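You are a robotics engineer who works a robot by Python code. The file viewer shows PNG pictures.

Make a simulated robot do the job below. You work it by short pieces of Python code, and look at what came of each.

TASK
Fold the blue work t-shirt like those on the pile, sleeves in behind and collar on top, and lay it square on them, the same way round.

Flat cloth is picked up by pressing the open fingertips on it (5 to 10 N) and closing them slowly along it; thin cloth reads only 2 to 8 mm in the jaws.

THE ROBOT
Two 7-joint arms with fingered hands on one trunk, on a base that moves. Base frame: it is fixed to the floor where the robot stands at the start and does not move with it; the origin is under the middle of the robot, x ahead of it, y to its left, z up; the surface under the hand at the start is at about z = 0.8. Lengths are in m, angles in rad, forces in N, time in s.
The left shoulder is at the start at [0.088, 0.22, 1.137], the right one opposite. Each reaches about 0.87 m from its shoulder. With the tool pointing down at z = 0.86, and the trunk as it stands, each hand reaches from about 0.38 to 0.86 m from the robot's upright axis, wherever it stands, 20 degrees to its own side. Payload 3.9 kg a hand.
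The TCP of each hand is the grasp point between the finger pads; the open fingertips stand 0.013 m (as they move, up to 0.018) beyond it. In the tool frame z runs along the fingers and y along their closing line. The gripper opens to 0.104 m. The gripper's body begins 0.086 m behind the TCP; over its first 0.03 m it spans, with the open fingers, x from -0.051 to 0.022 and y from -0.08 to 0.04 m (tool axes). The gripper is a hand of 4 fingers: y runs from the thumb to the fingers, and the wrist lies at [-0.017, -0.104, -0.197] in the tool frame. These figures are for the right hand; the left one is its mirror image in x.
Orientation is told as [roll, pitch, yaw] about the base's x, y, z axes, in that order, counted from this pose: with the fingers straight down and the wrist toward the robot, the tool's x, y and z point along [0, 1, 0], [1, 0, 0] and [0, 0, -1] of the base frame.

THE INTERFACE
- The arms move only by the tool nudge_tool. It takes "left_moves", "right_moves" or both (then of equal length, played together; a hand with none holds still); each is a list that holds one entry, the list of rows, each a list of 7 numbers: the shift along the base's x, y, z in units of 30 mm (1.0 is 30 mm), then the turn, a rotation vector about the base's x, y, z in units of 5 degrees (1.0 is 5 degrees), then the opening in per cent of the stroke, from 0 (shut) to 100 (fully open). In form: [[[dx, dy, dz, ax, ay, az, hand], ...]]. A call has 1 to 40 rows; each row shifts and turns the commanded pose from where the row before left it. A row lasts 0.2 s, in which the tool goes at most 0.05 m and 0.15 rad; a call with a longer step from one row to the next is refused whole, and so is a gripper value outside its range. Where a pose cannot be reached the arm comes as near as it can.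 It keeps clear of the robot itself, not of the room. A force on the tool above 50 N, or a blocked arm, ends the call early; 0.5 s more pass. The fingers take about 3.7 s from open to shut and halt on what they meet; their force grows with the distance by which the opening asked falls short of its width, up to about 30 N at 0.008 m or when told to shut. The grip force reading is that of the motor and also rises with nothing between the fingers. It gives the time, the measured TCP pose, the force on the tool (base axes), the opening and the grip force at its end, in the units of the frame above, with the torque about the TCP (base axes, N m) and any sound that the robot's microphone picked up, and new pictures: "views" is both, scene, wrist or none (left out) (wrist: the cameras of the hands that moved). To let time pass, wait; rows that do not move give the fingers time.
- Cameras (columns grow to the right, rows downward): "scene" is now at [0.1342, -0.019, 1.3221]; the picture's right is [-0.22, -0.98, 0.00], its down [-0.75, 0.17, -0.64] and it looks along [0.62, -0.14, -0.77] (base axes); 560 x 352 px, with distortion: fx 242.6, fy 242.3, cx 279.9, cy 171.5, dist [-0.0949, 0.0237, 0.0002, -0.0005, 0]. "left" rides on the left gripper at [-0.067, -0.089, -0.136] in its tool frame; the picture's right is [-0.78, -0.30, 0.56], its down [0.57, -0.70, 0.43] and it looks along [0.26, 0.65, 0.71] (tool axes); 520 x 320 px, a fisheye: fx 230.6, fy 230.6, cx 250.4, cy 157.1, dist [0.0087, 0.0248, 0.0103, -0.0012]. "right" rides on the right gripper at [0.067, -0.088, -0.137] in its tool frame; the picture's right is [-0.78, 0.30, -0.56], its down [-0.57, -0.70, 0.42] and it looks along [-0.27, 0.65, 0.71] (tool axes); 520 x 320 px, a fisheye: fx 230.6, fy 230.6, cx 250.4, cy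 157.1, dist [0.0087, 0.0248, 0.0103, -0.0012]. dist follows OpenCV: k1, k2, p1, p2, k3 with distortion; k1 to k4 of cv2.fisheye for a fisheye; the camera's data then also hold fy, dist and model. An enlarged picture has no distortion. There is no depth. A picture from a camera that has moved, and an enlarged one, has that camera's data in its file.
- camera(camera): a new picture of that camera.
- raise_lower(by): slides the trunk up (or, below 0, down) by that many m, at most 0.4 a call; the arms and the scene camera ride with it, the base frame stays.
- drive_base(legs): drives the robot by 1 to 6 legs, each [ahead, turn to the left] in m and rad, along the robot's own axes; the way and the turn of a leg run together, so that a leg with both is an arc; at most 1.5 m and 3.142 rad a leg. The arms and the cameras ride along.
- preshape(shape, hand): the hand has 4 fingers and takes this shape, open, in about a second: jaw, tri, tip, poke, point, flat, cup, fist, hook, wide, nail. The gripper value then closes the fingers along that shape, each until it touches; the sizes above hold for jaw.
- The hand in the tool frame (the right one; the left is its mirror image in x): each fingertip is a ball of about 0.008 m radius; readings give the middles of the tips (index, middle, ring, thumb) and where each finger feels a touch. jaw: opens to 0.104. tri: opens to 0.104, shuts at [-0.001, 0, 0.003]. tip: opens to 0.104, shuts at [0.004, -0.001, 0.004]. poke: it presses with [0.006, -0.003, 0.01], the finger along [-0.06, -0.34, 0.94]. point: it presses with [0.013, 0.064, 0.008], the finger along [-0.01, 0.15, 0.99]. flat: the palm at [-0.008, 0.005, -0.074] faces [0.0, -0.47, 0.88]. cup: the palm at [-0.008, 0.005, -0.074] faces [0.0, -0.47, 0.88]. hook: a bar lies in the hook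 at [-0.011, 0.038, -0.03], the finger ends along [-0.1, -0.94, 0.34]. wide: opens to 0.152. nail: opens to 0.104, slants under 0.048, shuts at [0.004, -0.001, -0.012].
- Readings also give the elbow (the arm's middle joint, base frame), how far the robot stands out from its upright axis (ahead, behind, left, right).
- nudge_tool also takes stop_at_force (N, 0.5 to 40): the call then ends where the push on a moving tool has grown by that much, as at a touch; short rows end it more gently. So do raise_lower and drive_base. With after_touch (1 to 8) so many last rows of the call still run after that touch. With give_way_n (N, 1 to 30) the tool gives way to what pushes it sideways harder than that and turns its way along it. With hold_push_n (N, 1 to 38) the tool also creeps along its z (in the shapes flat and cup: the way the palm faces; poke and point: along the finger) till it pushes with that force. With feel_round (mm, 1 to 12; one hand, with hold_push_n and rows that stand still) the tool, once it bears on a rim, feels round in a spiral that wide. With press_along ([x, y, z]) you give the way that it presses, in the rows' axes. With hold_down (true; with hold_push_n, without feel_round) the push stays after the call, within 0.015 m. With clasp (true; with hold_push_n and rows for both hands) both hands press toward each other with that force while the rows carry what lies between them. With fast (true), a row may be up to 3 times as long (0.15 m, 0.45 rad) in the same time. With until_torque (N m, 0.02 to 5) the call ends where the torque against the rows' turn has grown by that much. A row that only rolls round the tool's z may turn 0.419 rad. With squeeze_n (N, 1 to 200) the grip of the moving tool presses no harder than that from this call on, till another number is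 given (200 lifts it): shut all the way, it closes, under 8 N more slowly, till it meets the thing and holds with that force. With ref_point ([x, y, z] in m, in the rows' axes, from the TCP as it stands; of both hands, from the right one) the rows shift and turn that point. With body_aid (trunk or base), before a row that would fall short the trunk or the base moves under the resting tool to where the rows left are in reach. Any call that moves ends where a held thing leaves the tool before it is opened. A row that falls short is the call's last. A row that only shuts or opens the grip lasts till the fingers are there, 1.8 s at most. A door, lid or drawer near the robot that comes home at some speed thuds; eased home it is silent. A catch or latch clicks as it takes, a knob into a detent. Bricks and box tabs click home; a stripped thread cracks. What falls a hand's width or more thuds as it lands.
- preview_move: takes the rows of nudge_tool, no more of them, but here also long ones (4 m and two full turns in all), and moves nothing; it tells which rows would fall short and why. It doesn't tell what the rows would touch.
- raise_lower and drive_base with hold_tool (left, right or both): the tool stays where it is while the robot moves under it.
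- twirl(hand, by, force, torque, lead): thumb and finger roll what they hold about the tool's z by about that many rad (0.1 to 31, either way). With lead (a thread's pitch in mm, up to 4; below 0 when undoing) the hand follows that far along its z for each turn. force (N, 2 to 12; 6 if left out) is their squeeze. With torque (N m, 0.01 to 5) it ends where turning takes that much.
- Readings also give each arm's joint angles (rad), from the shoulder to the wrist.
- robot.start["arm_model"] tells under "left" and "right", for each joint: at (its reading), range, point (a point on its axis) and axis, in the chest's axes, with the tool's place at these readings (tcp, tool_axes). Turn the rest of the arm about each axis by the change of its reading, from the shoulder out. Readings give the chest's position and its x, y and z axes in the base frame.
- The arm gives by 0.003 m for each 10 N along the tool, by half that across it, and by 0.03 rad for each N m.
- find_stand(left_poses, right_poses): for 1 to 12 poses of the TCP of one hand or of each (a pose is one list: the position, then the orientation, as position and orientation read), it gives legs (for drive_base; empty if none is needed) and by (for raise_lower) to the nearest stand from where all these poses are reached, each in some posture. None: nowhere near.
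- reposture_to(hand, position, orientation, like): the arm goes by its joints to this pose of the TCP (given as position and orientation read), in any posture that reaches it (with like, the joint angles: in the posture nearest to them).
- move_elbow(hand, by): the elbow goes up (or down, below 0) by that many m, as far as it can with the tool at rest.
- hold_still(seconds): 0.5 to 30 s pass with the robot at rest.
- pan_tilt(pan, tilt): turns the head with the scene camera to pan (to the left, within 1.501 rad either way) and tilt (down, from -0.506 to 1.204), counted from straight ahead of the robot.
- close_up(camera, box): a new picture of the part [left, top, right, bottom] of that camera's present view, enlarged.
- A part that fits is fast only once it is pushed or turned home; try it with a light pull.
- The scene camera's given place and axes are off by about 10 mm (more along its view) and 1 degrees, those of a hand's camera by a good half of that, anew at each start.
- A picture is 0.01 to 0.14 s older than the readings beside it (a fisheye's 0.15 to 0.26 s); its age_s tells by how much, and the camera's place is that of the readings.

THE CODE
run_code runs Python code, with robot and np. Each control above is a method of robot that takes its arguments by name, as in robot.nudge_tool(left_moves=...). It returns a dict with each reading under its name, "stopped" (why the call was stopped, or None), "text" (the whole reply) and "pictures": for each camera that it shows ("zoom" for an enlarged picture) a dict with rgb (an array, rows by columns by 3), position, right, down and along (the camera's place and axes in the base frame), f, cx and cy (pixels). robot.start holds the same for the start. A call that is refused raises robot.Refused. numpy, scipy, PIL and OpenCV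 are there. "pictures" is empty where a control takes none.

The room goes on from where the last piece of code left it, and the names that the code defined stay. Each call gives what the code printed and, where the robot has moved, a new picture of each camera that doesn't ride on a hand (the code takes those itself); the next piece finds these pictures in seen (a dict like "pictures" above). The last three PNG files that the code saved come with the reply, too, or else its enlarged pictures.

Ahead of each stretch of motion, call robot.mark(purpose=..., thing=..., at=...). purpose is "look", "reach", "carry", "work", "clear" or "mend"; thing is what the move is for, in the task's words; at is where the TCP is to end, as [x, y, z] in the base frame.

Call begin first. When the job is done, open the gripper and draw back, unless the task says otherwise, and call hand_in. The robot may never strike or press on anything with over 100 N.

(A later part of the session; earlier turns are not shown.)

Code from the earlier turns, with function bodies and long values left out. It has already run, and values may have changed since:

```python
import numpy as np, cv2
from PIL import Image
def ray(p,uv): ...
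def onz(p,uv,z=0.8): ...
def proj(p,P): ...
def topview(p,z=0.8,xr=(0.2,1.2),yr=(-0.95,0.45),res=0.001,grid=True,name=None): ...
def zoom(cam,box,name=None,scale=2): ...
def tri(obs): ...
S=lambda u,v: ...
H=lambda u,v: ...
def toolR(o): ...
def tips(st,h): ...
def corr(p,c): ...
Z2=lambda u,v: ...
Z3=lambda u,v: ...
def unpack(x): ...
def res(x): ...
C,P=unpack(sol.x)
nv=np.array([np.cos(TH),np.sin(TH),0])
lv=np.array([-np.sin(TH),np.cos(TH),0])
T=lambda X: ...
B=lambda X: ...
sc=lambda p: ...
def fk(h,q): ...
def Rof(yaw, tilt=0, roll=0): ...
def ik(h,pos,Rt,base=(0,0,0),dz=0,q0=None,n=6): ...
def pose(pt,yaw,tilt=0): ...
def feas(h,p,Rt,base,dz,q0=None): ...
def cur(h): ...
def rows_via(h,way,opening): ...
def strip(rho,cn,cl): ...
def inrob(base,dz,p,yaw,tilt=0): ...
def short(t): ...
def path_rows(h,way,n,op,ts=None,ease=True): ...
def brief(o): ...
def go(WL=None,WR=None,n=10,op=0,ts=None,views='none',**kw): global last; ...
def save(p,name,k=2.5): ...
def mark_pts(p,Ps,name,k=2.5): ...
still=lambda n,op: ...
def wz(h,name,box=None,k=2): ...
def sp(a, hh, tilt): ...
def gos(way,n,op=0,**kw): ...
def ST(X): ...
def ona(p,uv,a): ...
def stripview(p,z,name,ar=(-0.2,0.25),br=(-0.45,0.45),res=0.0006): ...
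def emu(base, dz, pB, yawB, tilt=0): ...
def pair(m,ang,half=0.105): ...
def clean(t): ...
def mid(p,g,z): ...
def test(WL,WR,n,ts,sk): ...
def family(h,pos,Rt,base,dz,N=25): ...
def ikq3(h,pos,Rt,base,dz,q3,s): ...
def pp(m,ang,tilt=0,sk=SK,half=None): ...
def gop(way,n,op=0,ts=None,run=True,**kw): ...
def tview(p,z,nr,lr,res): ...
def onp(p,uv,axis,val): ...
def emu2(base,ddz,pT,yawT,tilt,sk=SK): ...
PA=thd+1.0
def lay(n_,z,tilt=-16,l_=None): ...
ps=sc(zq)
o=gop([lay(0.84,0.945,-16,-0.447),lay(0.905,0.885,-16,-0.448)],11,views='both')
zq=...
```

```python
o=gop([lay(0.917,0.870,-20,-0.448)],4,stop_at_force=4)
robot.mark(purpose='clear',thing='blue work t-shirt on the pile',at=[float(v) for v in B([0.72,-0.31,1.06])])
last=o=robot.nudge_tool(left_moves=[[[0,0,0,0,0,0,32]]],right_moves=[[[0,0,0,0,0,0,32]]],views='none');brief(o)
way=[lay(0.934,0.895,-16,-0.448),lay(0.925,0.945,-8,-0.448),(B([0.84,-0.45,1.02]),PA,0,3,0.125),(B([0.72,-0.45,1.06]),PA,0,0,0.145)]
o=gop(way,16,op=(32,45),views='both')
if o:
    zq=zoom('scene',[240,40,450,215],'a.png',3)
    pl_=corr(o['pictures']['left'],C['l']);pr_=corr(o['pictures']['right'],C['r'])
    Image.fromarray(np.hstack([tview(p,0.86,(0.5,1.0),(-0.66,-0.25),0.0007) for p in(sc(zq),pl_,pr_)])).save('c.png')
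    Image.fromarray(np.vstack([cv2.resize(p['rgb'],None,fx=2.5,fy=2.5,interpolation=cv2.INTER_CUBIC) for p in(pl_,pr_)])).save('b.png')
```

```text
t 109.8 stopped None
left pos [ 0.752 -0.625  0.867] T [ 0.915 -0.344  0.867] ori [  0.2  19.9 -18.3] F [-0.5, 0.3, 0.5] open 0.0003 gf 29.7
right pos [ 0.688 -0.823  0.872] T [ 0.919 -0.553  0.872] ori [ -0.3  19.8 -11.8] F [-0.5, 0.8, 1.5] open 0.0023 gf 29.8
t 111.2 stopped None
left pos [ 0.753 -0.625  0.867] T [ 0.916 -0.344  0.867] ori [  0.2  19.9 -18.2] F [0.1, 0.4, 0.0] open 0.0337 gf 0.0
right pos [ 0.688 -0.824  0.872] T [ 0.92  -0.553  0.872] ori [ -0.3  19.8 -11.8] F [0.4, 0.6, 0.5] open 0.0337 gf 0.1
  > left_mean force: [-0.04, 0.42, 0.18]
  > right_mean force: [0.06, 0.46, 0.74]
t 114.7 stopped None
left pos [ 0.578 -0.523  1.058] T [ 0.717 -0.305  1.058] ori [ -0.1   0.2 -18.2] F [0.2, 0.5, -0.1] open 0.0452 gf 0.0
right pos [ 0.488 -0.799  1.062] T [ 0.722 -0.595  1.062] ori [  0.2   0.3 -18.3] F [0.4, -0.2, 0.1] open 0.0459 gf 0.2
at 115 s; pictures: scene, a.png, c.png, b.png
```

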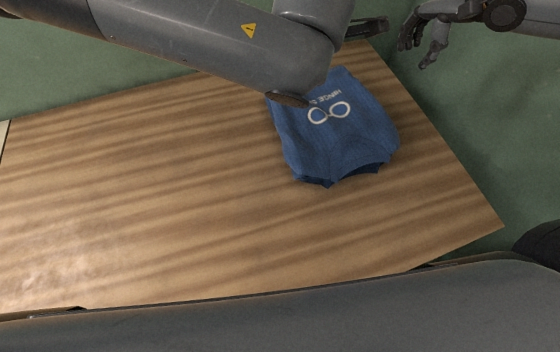

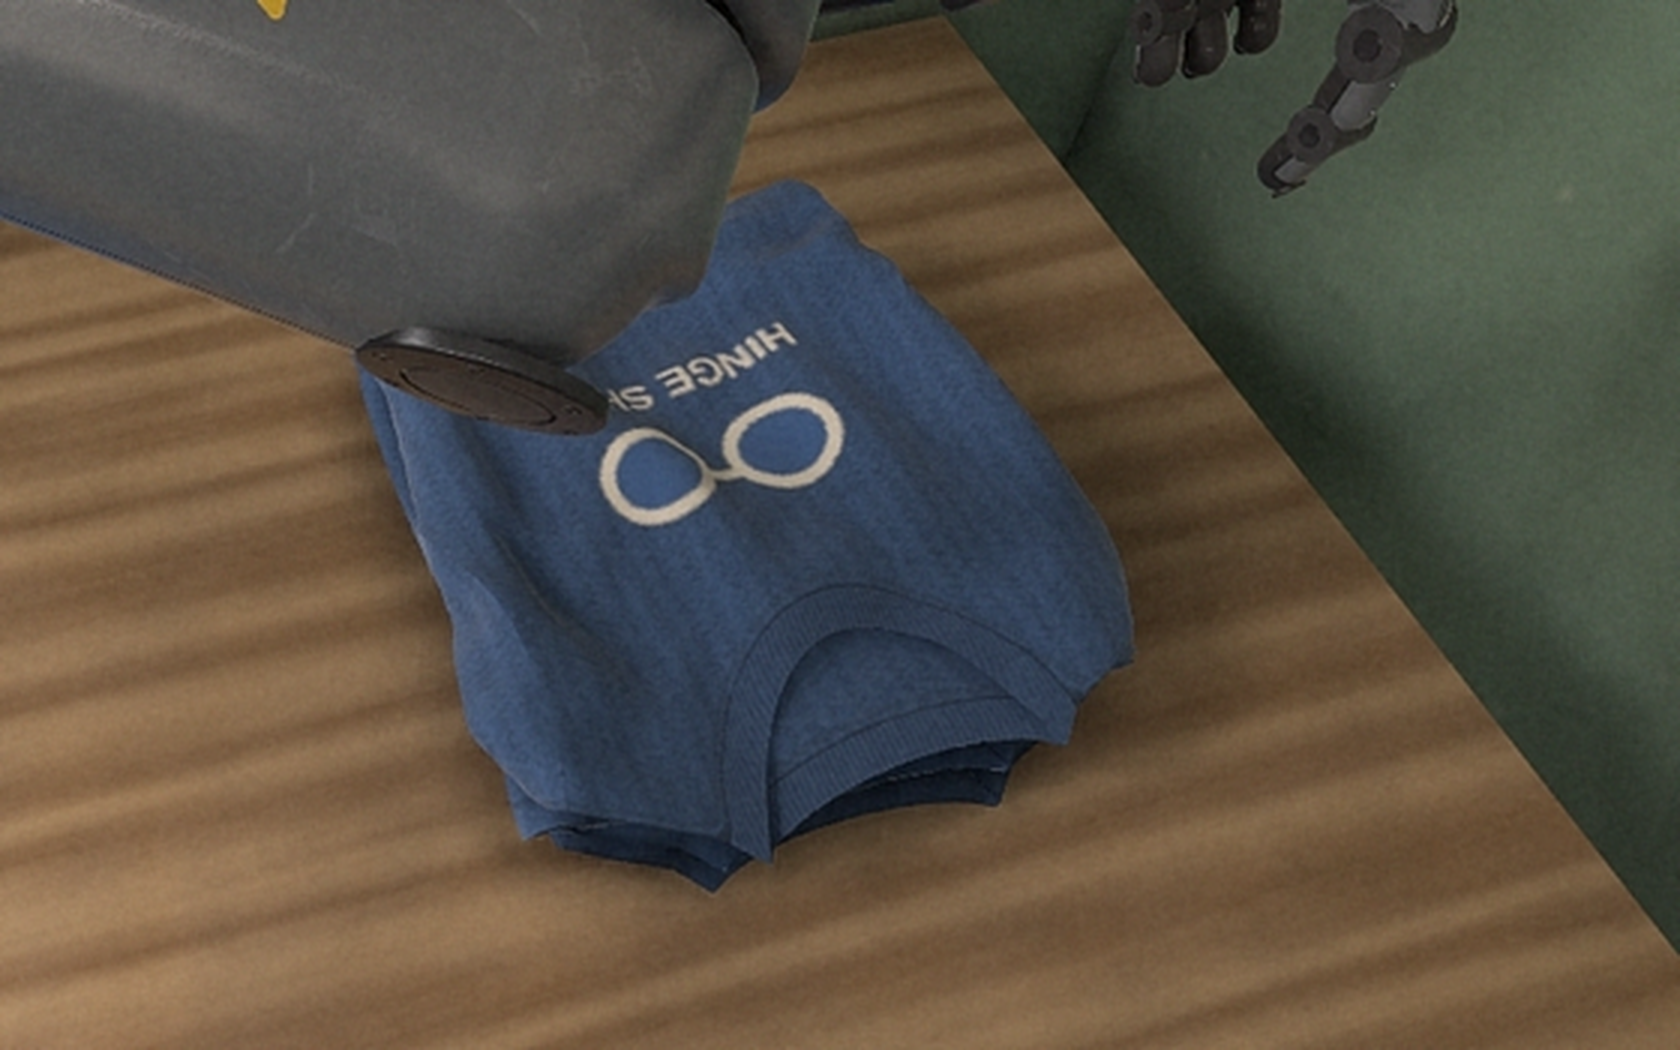

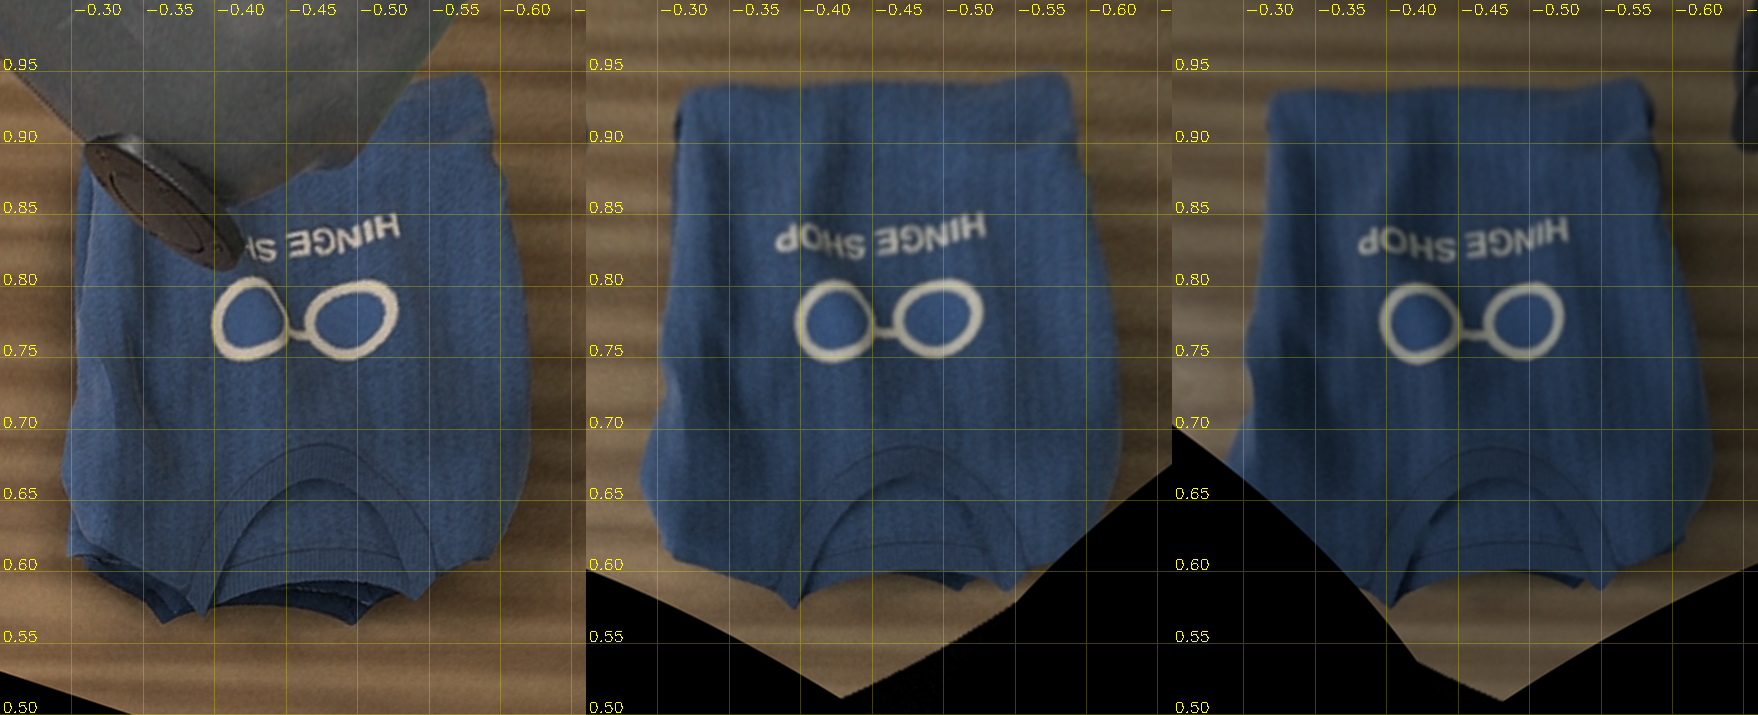

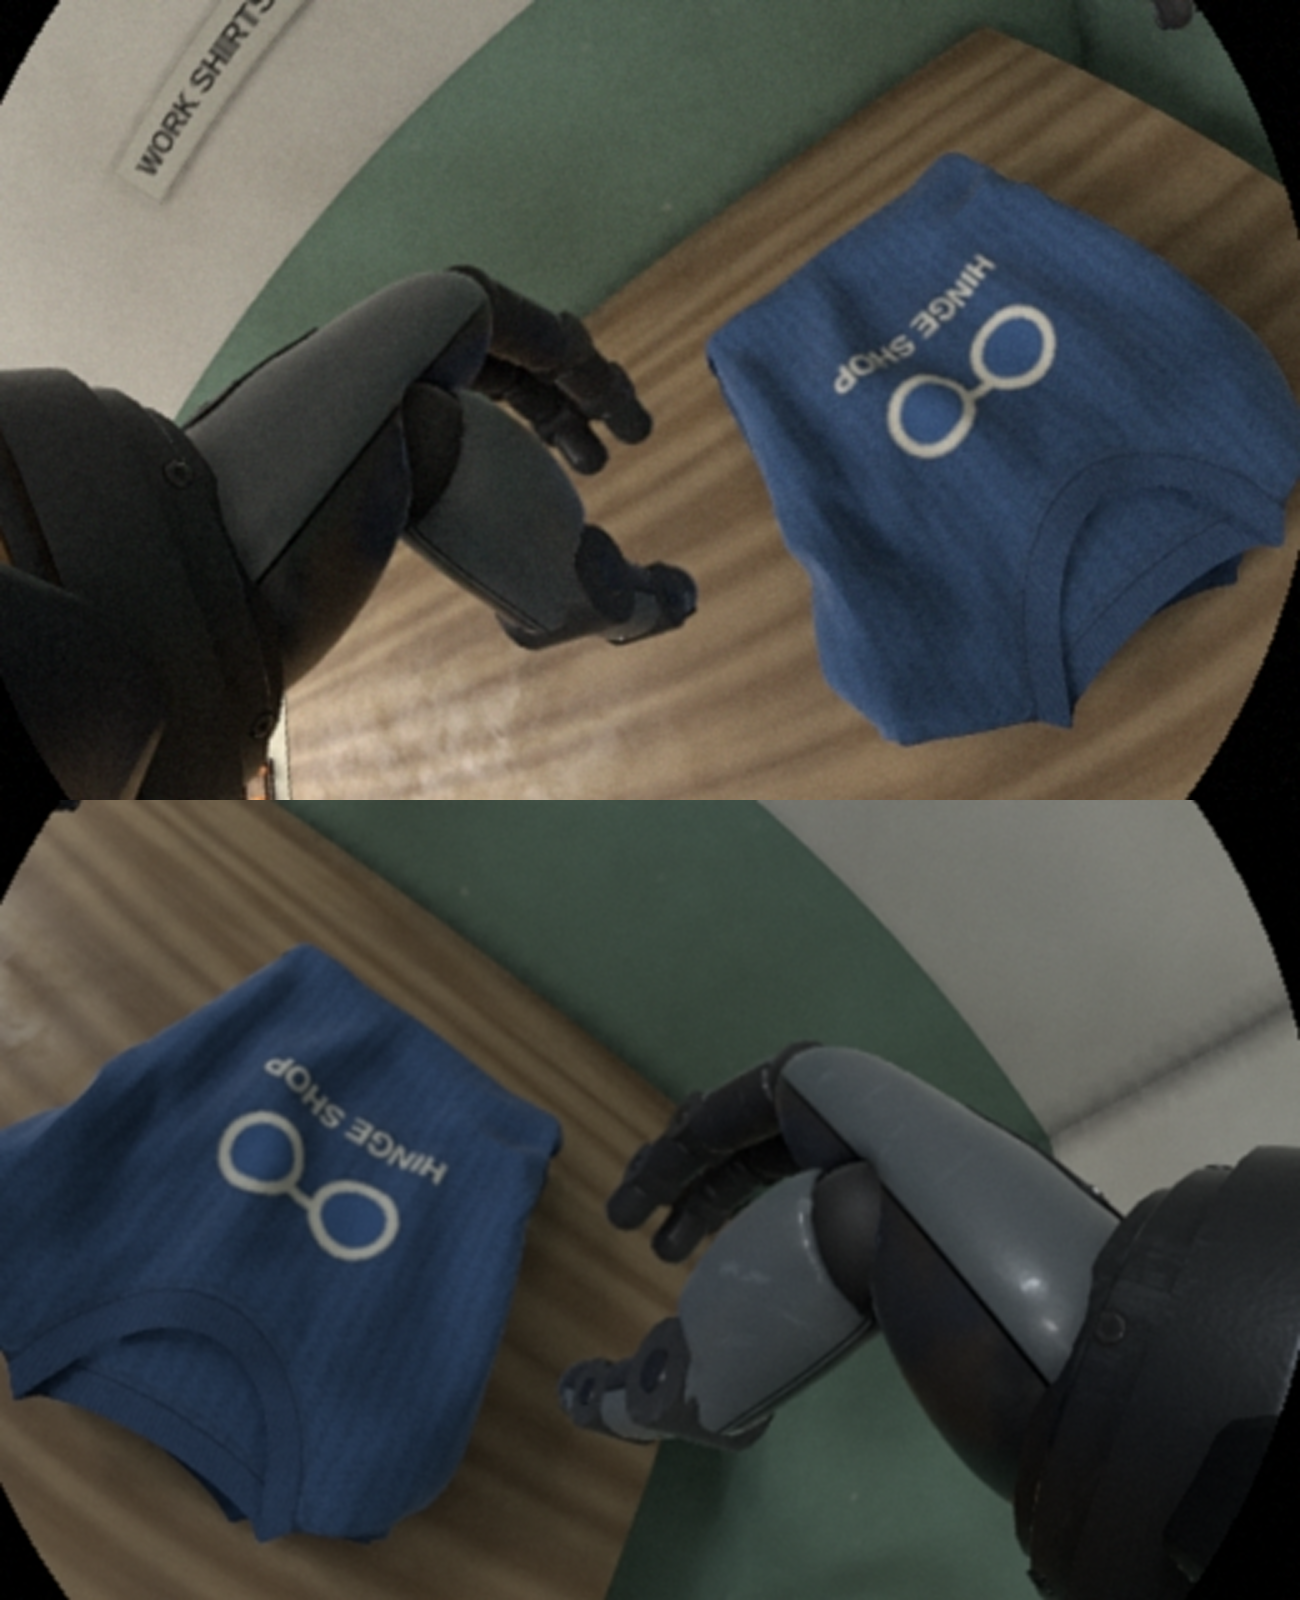

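```python
zL=zoom('left',[275,50,520,310],'a.png',2);zR=zoom('right',[0,50,240,310],'b.png',2)
def tiles(cam,boxes,key): return [corr(zoom(cam,b),C[key]) for b in boxes]
TL=tiles('left',[[275,50,405,180],[385,50,515,180],[275,170,405,305],[385,170,520,305]],'l')
TR=tiles('right',[[0,50,130,180],[110,50,240,180],[0,170,130,305],[110,170,240,305]],'r')
nr=(0.55,0.98);lr=(-0.66,-0.26);res=0.001
As=np.arange(nr[1],nr[0],-res);Bs=np.arange(lr[1],lr[0],-res);A_,B_=np.meshgrid(As,Bs,indexing='ij')
def warp(ts_,z):
    X=A_.reshape(-1,1)*nv+B_.reshape(-1,1)*lv+[0,0,z];acc=np.zeros(A_.shape,np.float32);w=np.zeros(A_.shape,np.float32)
    for p in ts_:
        g=cv2.cvtColor(np.ascontiguousarray(p['rgb']),cv2.COLOR_RGB2GRAY).astype(np.float32);g=np.log(cv2.GaussianBlur(g,(0,0),1.2)+5)
        uv=proj(p,X).reshape(A_.shape+(2,)).astype(np.float32);h_,w_=g.shape
        m=np.clip(np.minimum(np.minimum(uv[...,0],w_-1-uv[...,0]),np.minimum(uv[...,1],h_-1-uv[...,1]))/30,0,1)
        acc+=m*cv2.remap(g,uv[...,0],uv[...,1],cv2.INTER_LINEAR);w+=m
    return acc/np.maximum(w,1e-6),w>0.05
zs_=np.arange(0.79,0.915,0.0025);cost=[]
hp=lambda g:g-cv2.GaussianBlur(g,(0,0),4)
for z in zs_:
    a,ma=warp(TL,z);b,mb_=warp(TR,z);a=np.clip(hp(a),-.05,.05);b=np.clip(hp(b),-.05,.05);best=None
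    for dy in(-4,-3,-2,-1,0,1,2,3,4):
        bb_=np.roll(b,dy,0);G=lambda x:cv2.GaussianBlur(x,(0,0),7)
        ncc=G(a*bb_)/np.sqrt(G(a*a)*G(bb_*bb_)+1e-12);best=ncc if best is None else np.maximum(best,ncc)
    cost.append(best*(ma&mb_))
cost=np.array(cost);Hm=zs_[cost.argmax(0)];Q=cost.max(0)
vis=cv2.applyColorMap(np.clip((Hm-0.79)/0.12*255,0,255).astype(np.uint8),cv2.COLORMAP_JET)[...,::-1].copy();vis[Q<0.45]=0
Image.fromarray(cv2.resize(vis,None,fx=2,fy=2,interpolation=cv2.INTER_NEAREST)).save('c.png')
print('l    ',np.arange(-0.29,-0.64,-0.02).round(2))
for n_ in(0.93,0.9,0.85,0.8,0.75,0.7,0.66,0.62):
    i=int((nr[1]-n_)/res);print(n_,' '.join('%4d'%((Hm[i,j]-0.797)*1000) if Q[i,j]>0.45 else '   .' for j in((lr[1]-np.arange(-0.29,-0.64,-0.02))/res).astype(int)))
```

```text
l     [-0.29 -0.31 -0.33 -0.35 -0.37 -0.39 -0.41 -0.43 -0.45 -0.47 -0.49 -0.51 -0.53 -0.55 -0.57 -0.59 -0.61 -0.63]
0.93  100   95   92   95   92   92   95   97   95   85   95   87  115  115   72   72   67   22
0.9  115  115  115   60  115  115   62  107  110  115  110  115   70   70   72  105   62   52
0.85   57  112   67   60   60   65   65   52   52   55   55   62   65   65    5   85   87   62
0.8  115  115   67   60   57   65   67   65   55   52   52   67   67   65   67   80  115   65
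0.75  102   70   70   60   60   60   57   67   62   57   55   62   65   65   62   67   70  107
0.7   90    7   80    .   57   55   55   62   67   65   62   60   62   60   62   65    0  115
0.66   17   10   80   72   62   57   55   55   52   52   50   52   55   57   65   67   42   45
0.62   35    .    .   67   60   52   50   47   47   47   50   50   52   57   60   32   42    .
at 115 s; pictures: a.png, b.png, c.png
```

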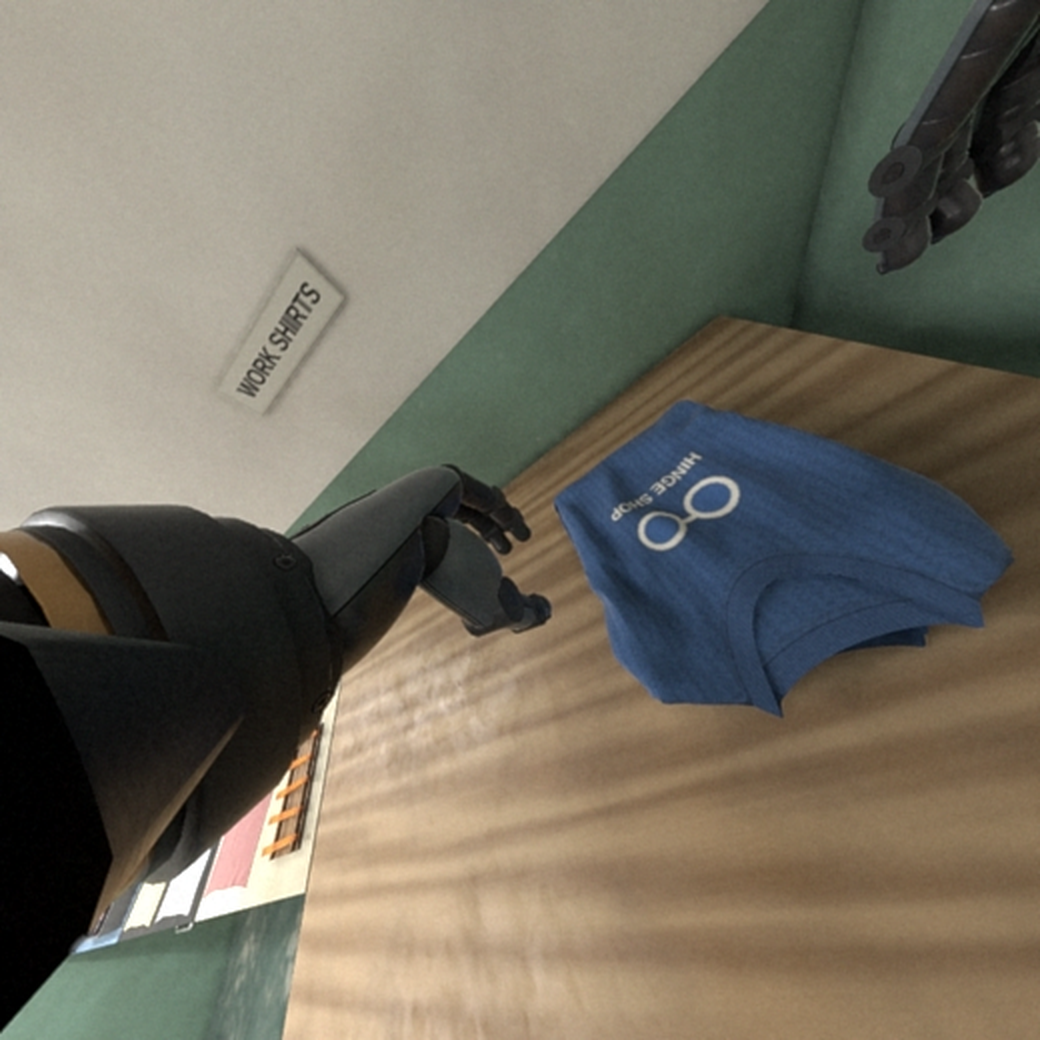

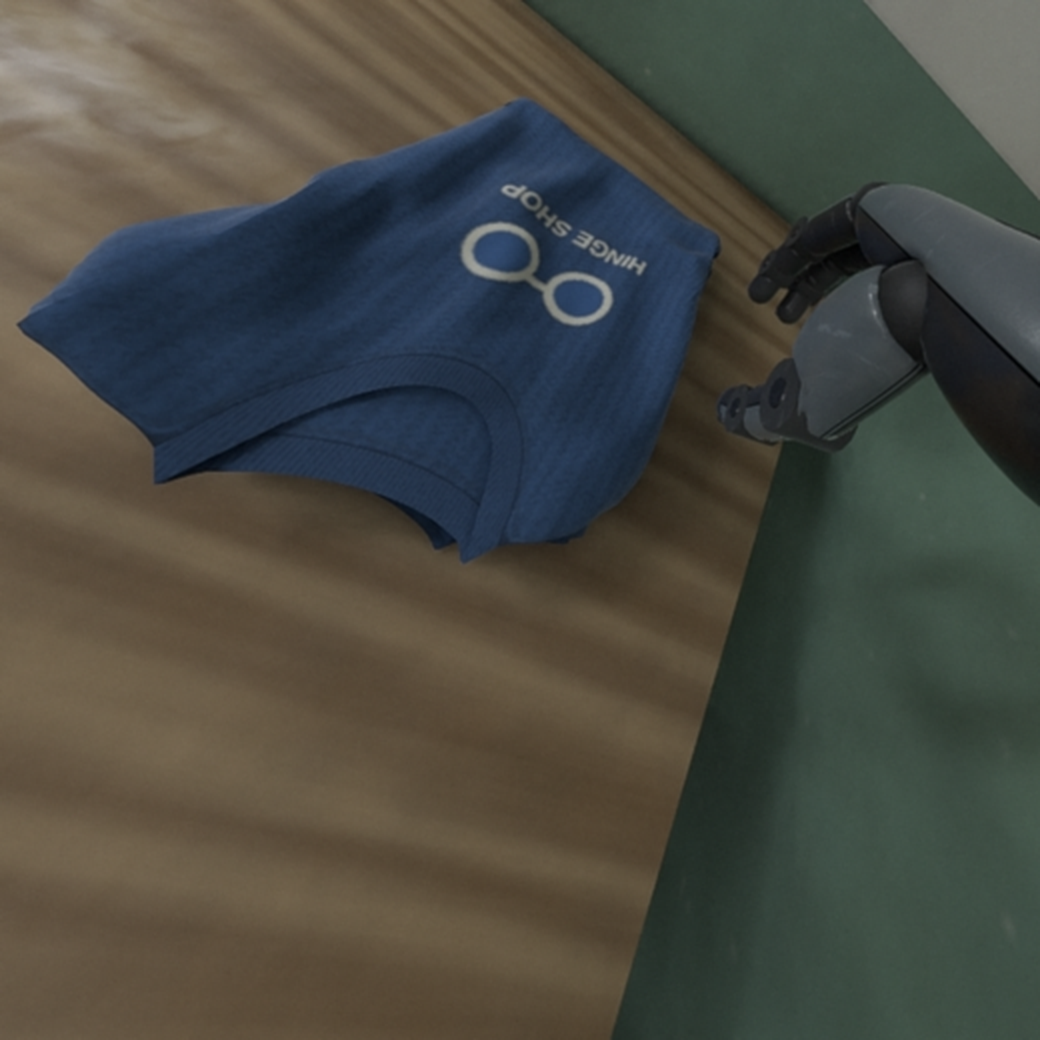

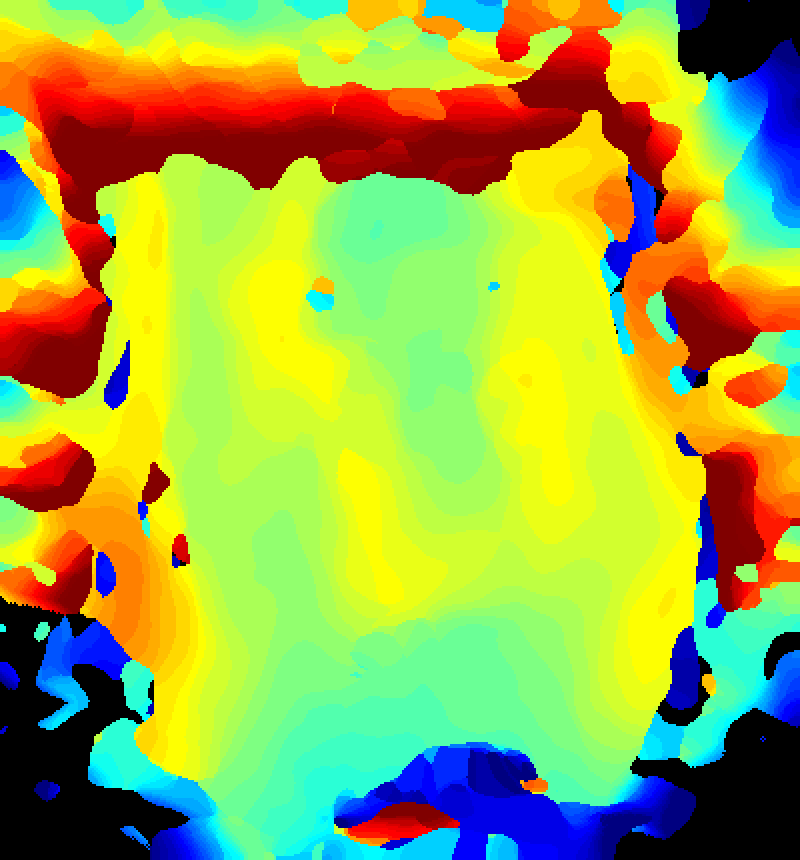

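```python
RL=Rof(PA+7,1);RR=Rof(PA-6,1)
robot.mark(purpose='work',thing='blue work t-shirt: square its sides with the pile',at=[float(v) for v in B([0.712,-0.602,0.859])])
WL=[(B([0.70,-0.258,0.93]),RL),(B([0.695,-0.256,0.866]),RL),(B([0.695,-0.268,0.860]),RL)]
WR=[(B([0.714,-0.660,0.93]),RR),(B([0.712,-0.662,0.865]),RR),(B([0.712,-0.648,0.859]),RR)]
ts=[0,0.62,0.9,1];opd={'l':(45,70),'r':(45,78)}
pv=robot.preview_move(left_moves=path_rows('left',WL,14,opd['l'],ts),right_moves=path_rows('right',WR,14,opd['r'],ts))['text'];print(pv)
if pv.startswith('every'):
    o=go(WL,WR,n=14,op=opd,ts=ts)
    o=go([(B([0.695,-0.297,0.860]),RL)],[(B([0.712,-0.602,0.859]),RR)],n=8,op={'l':70,'r':78},stop_at_force=4,views='both')
    for h in('left','right'): print(T(tips(o,h)))
    print(o['right_elbow'])
    zq=zoom('scene',[240,40,450,215],'a.png',3)
    Image.fromarray(np.vstack([cv2.resize(o['pictures'][h]['rgb'],None,fx=2.5,fy=2.5,interpolation=cv2.INTER_CUBIC) for h in('left','right')])).save('b.png')
```

```text
every row is in reach
left fingertips at the last pose, as now bent (base frame): [[0.597, -0.497, 0.856], [0.601, -0.476, 0.856], [0.605, -0.455, 0.86], [0.537, -0.475, 0.856]]
right fingertips at the last pose, as now bent (base frame): [[0.493, -0.849, 0.856], [0.484, -0.868, 0.856], [0.476, -0.887, 0.86], [0.431, -0.833, 0.856]]
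t 117.9 stopped None
left pos [ 0.569 -0.481  0.859] T [ 0.696 -0.268  0.859] ori [  0.3  -0.9 -11.3] F [-0.1, 0.1, -0.1] open 0.0733 gf 0.0
right pos [ 0.461 -0.846  0.859] T [ 0.712 -0.648  0.859] ori [  0.   -1.  -24.1] F [-0.2, -0.2, 0.3] open 0.0815 gf 0.0
t 120.5 stopped None
left pos [ 0.559 -0.508  0.86 ] T [ 0.695 -0.297  0.86 ] ori [ -0.1  -1.1 -11. ] F [0.2, -0.1, -0.3] open 0.0733 gf 0.0
right pos [ 0.475 -0.802  0.859] T [ 0.712 -0.602  0.859] ori [  0.   -0.9 -24. ] F [-0.4, -2.6, 1.8] open 0.0812 gf 0.0
[[ 0.74  -0.301  0.857]
 [ 0.737 -0.28   0.857]
 [ 0.734 -0.258  0.861]
 [ 0.651 -0.304  0.857]]
[[ 0.761 -0.595  0.856]
 [ 0.759 -0.618  0.855]
 [ 0.757 -0.64   0.859]
 [ 0.662 -0.599  0.855]]
[0.094, -0.7331, 1.2642]
at 121 s; pictures: scene, a.png, b.png
```

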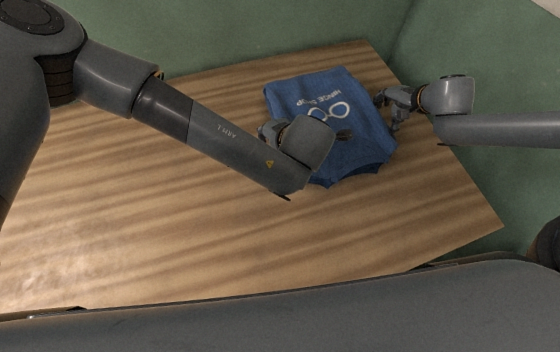

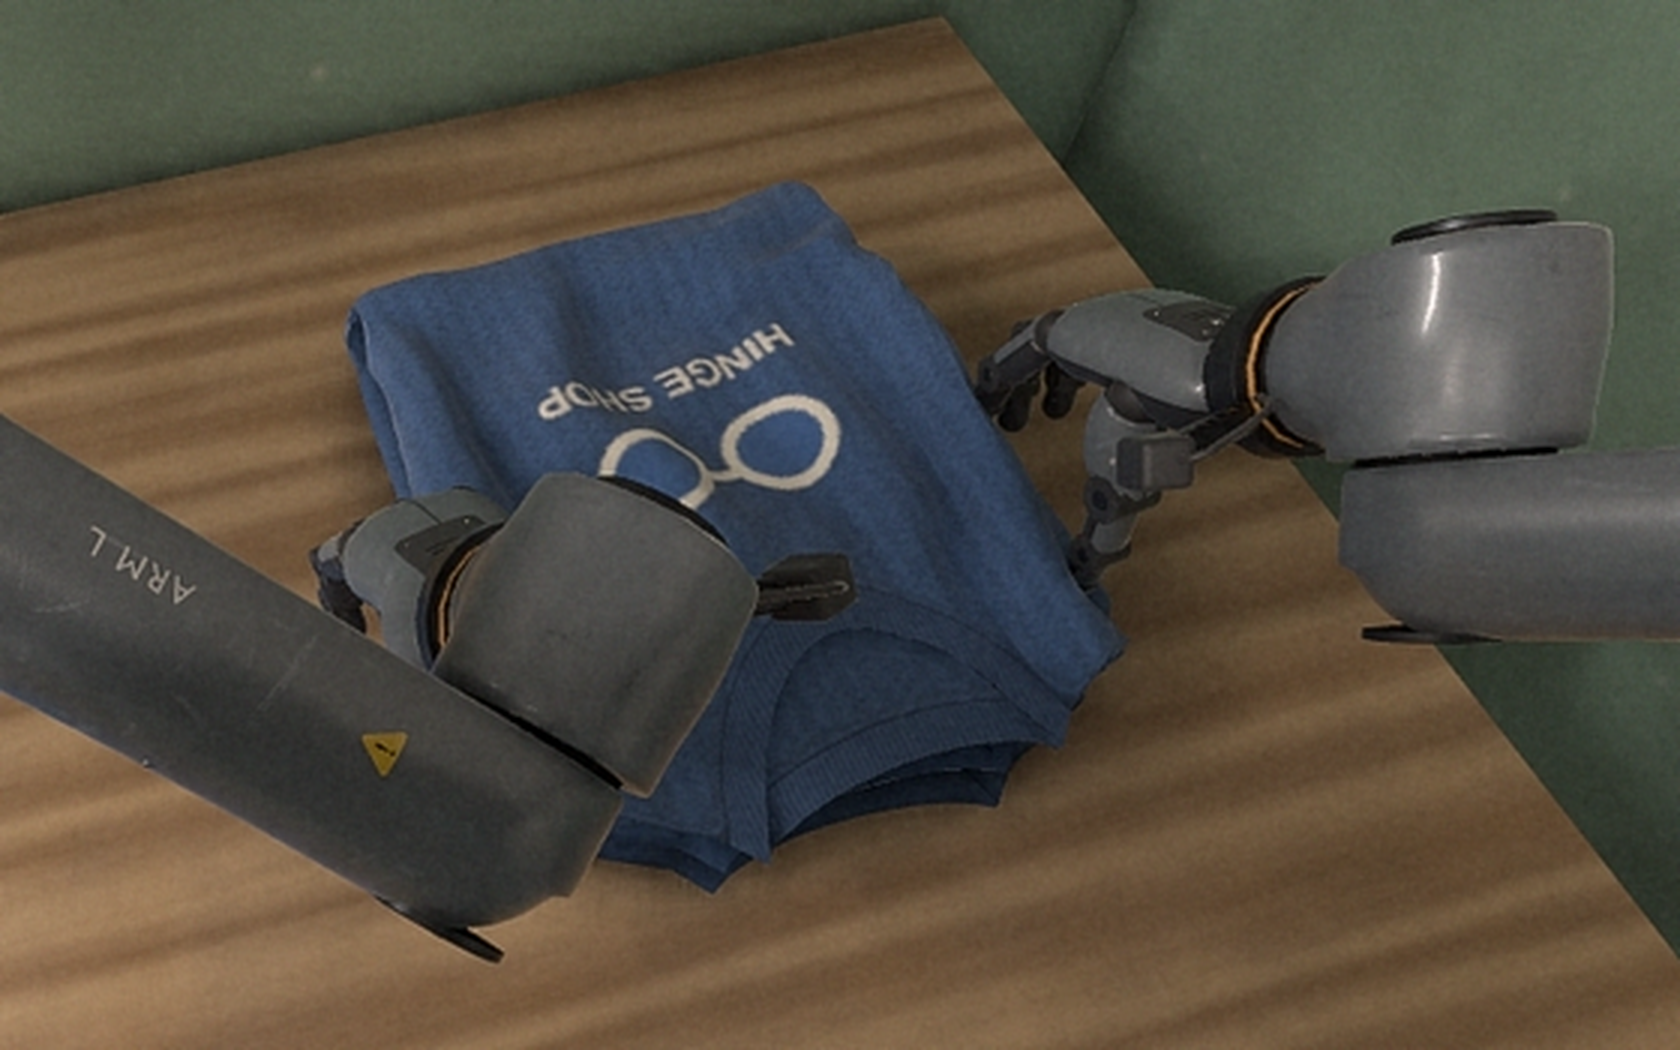

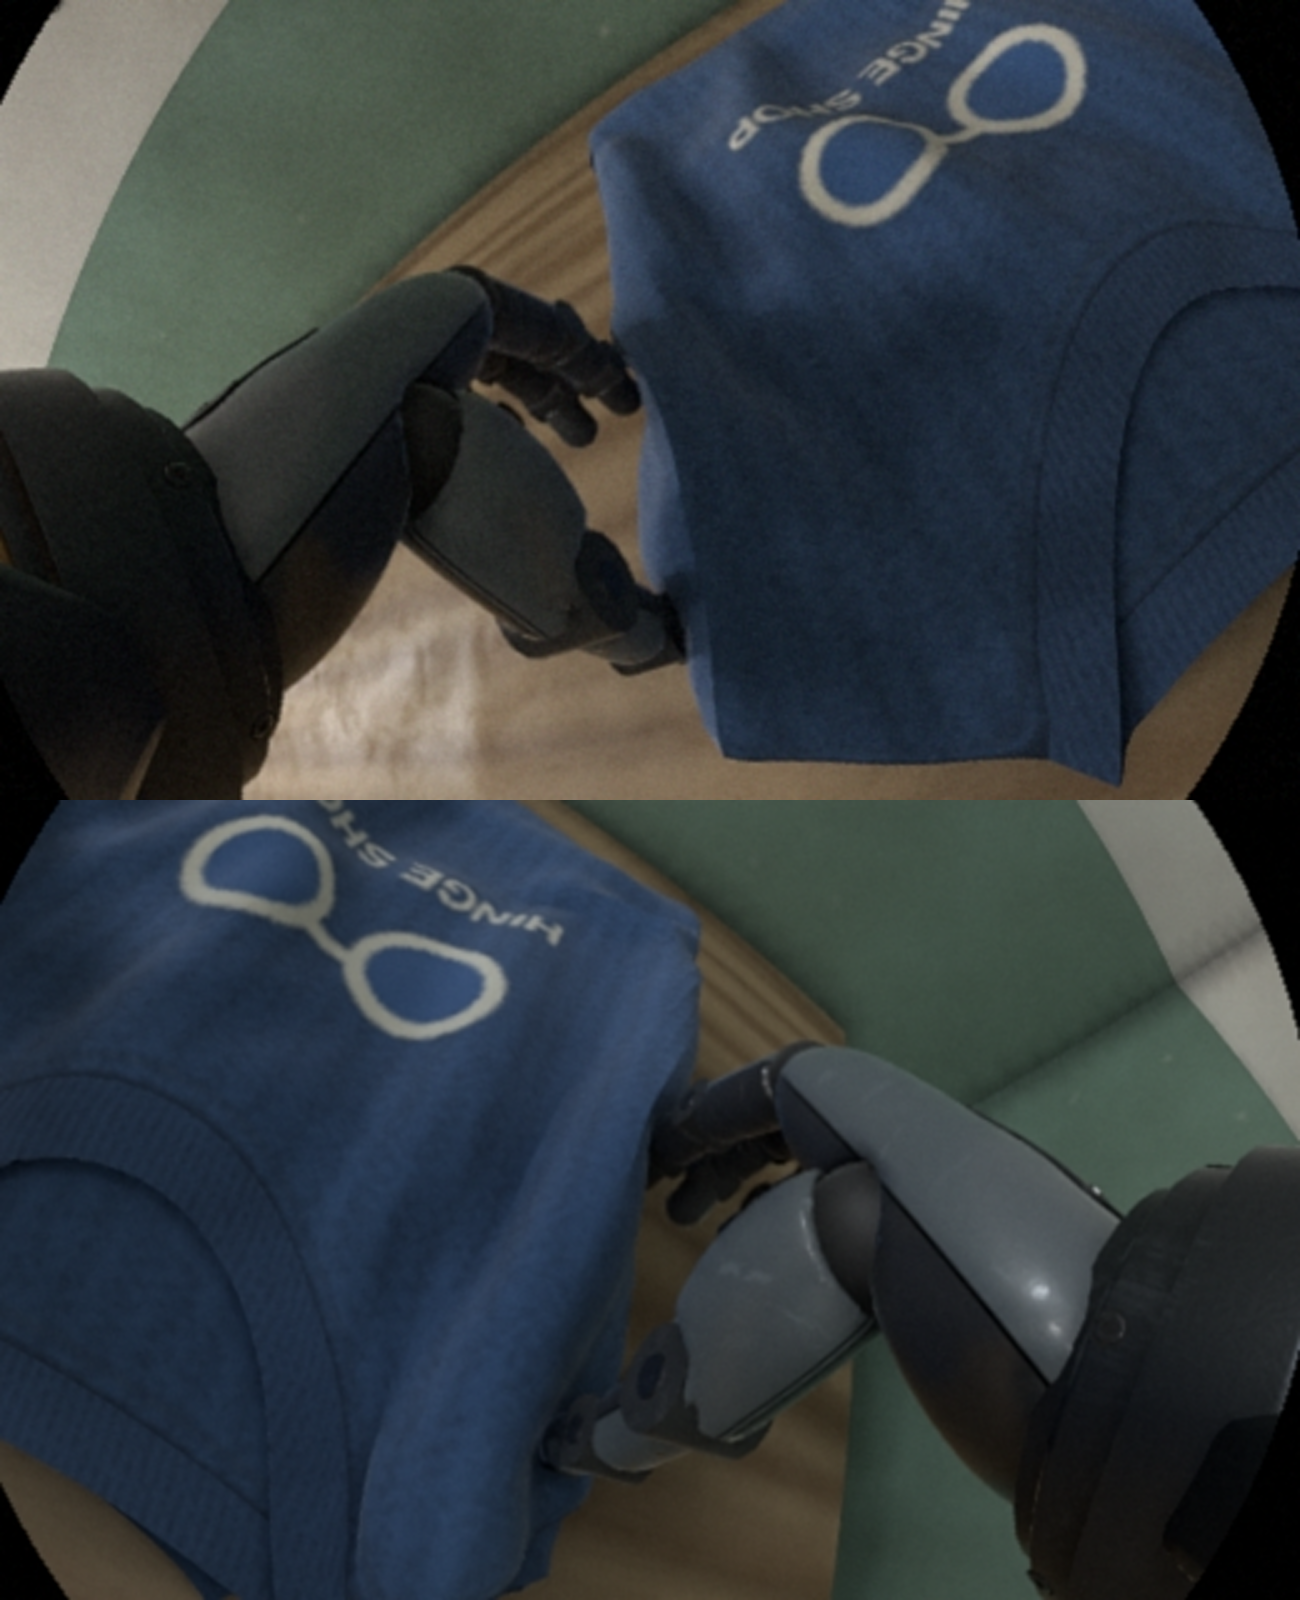

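```python
robot.mark(purpose='clear',thing='blue work t-shirt on the pile',at=[float(v) for v in B([0.71,-0.62,1.06])])
WL=[(B([0.695,-0.268,0.866]),RL),(B([0.70,-0.262,0.93]),RL),(B([0.715,-0.285,1.058]),Rof(PA))]
WR=[(B([0.712,-0.640,0.865]),RR),(B([0.714,-0.648,0.93]),RR),(B([0.72,-0.615,1.062]),Rof(PA))]
o=go(WL,WR,n=14,op={'l':(70,100),'r':(78,100)},ts=[0,0.17,0.45,1],views='both')
def heightmap():
    TL=tiles('left',[[275,50,405,180],[385,50,515,180],[275,170,405,305],[385,170,520,305]],'l')
    TR=tiles('right',[[0,50,130,180],[110,50,240,180],[0,170,130,305],[110,170,240,305]],'r');cost=[]
    for z in zs_:
        a,ma=warp(TL,z);b,mb_=warp(TR,z);a=np.clip(hp(a),-.03,.03);b=np.clip(hp(b),-.03,.03);best=None
        for dy in(-4,-3,-2,-1,0,1,2,3,4):
            bb_=np.roll(b,dy,0);G=lambda x:cv2.GaussianBlur(x,(0,0),6)
            ncc=G(a*bb_)/np.sqrt(G(a*a)*G(bb_*bb_)+1e-12);best=ncc if best is None else np.maximum(best,ncc)
        cost.append(best*(ma&mb_))
    cost=np.array(cost);Hm=zs_[cost.argmax(0)];Q=cost.max(0)
    print('l   ',' '.join('%4d'%(v*-1000) for v in np.arange(-0.29,-0.64,-0.02)))
    for n_ in(0.85,0.8,0.75,0.72,0.69,0.66,0.63):
        i=int((nr[1]-n_)/res);print('%.2f'%n_,' '.join('%4d'%((Hm[i,j]-0.797)*1000) if Q[i,j]>0.45 else '   .' for j in((lr[1]-np.arange(-0.29,-0.64,-0.02))/res).astype(int)))
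    return TL,TR
TL,TR=heightmap()
zq=zoom('scene',[240,40,450,215],'a.png',3)
pl_=corr(o['pictures']['left'],C['l']);pr_=corr(o['pictures']['right'],C['r'])
Image.fromarray(np.hstack([tview(p,0.86,(0.5,1.0),(-0.66,-0.25),0.0007) for p in(sc(zq),pl_,pr_)])).save('c.png')
Image.fromarray(np.vstack([cv2.resize(p['rgb'],None,fx=2.5,fy=2.5,interpolation=cv2.INTER_CUBIC) for p in(pl_,pr_)])).save('b.png')
```

```text
t 124.0 stopped None
left pos [ 0.582 -0.503  1.058] T [ 0.715 -0.285  1.058] ori [ -0.1  -0.1 -18.1] F [-0.1, 0.2, -0.2] open 0.1003 gf 0.2
right pos [ 0.48  -0.816  1.062] T [ 0.721 -0.614  1.062] ori [ -0.1  -0.4 -18.3] F [0.1, -0.2, 0.0] open 0.1 gf 0.0
l     290  310  330  350  370  390  410  430  450  470  490  510  530  550  570  590  610  630
0.85   67  115   70   60   62   65   67   55   52   55   55   62   65   67   22   82   85   70
0.80  115   62   70   62   60   67   70   65   57   55   55   67   67   65   42   85   87   65
0.75  100   72   72   60   60   60   57   67   65   60   57   60   67   67   67   80   17   90
0.72   75   80   82  115   60   57   57  115   67   60   60   62   67   65   65   15    .  115
0.69   82    .   85   17   60   57   57   65   67   65   62   60   62   60   65   72    .   47
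0.66    .    .   27   75   62   57   55   57   55   52   50   52   52   57   67   70   27   42
0.63    .    .    .   67   62   55   52   50   50   50   50   50   52   55   62   65    5   15
at 124 s; pictures: scene, a.png, c.png, b.png
```

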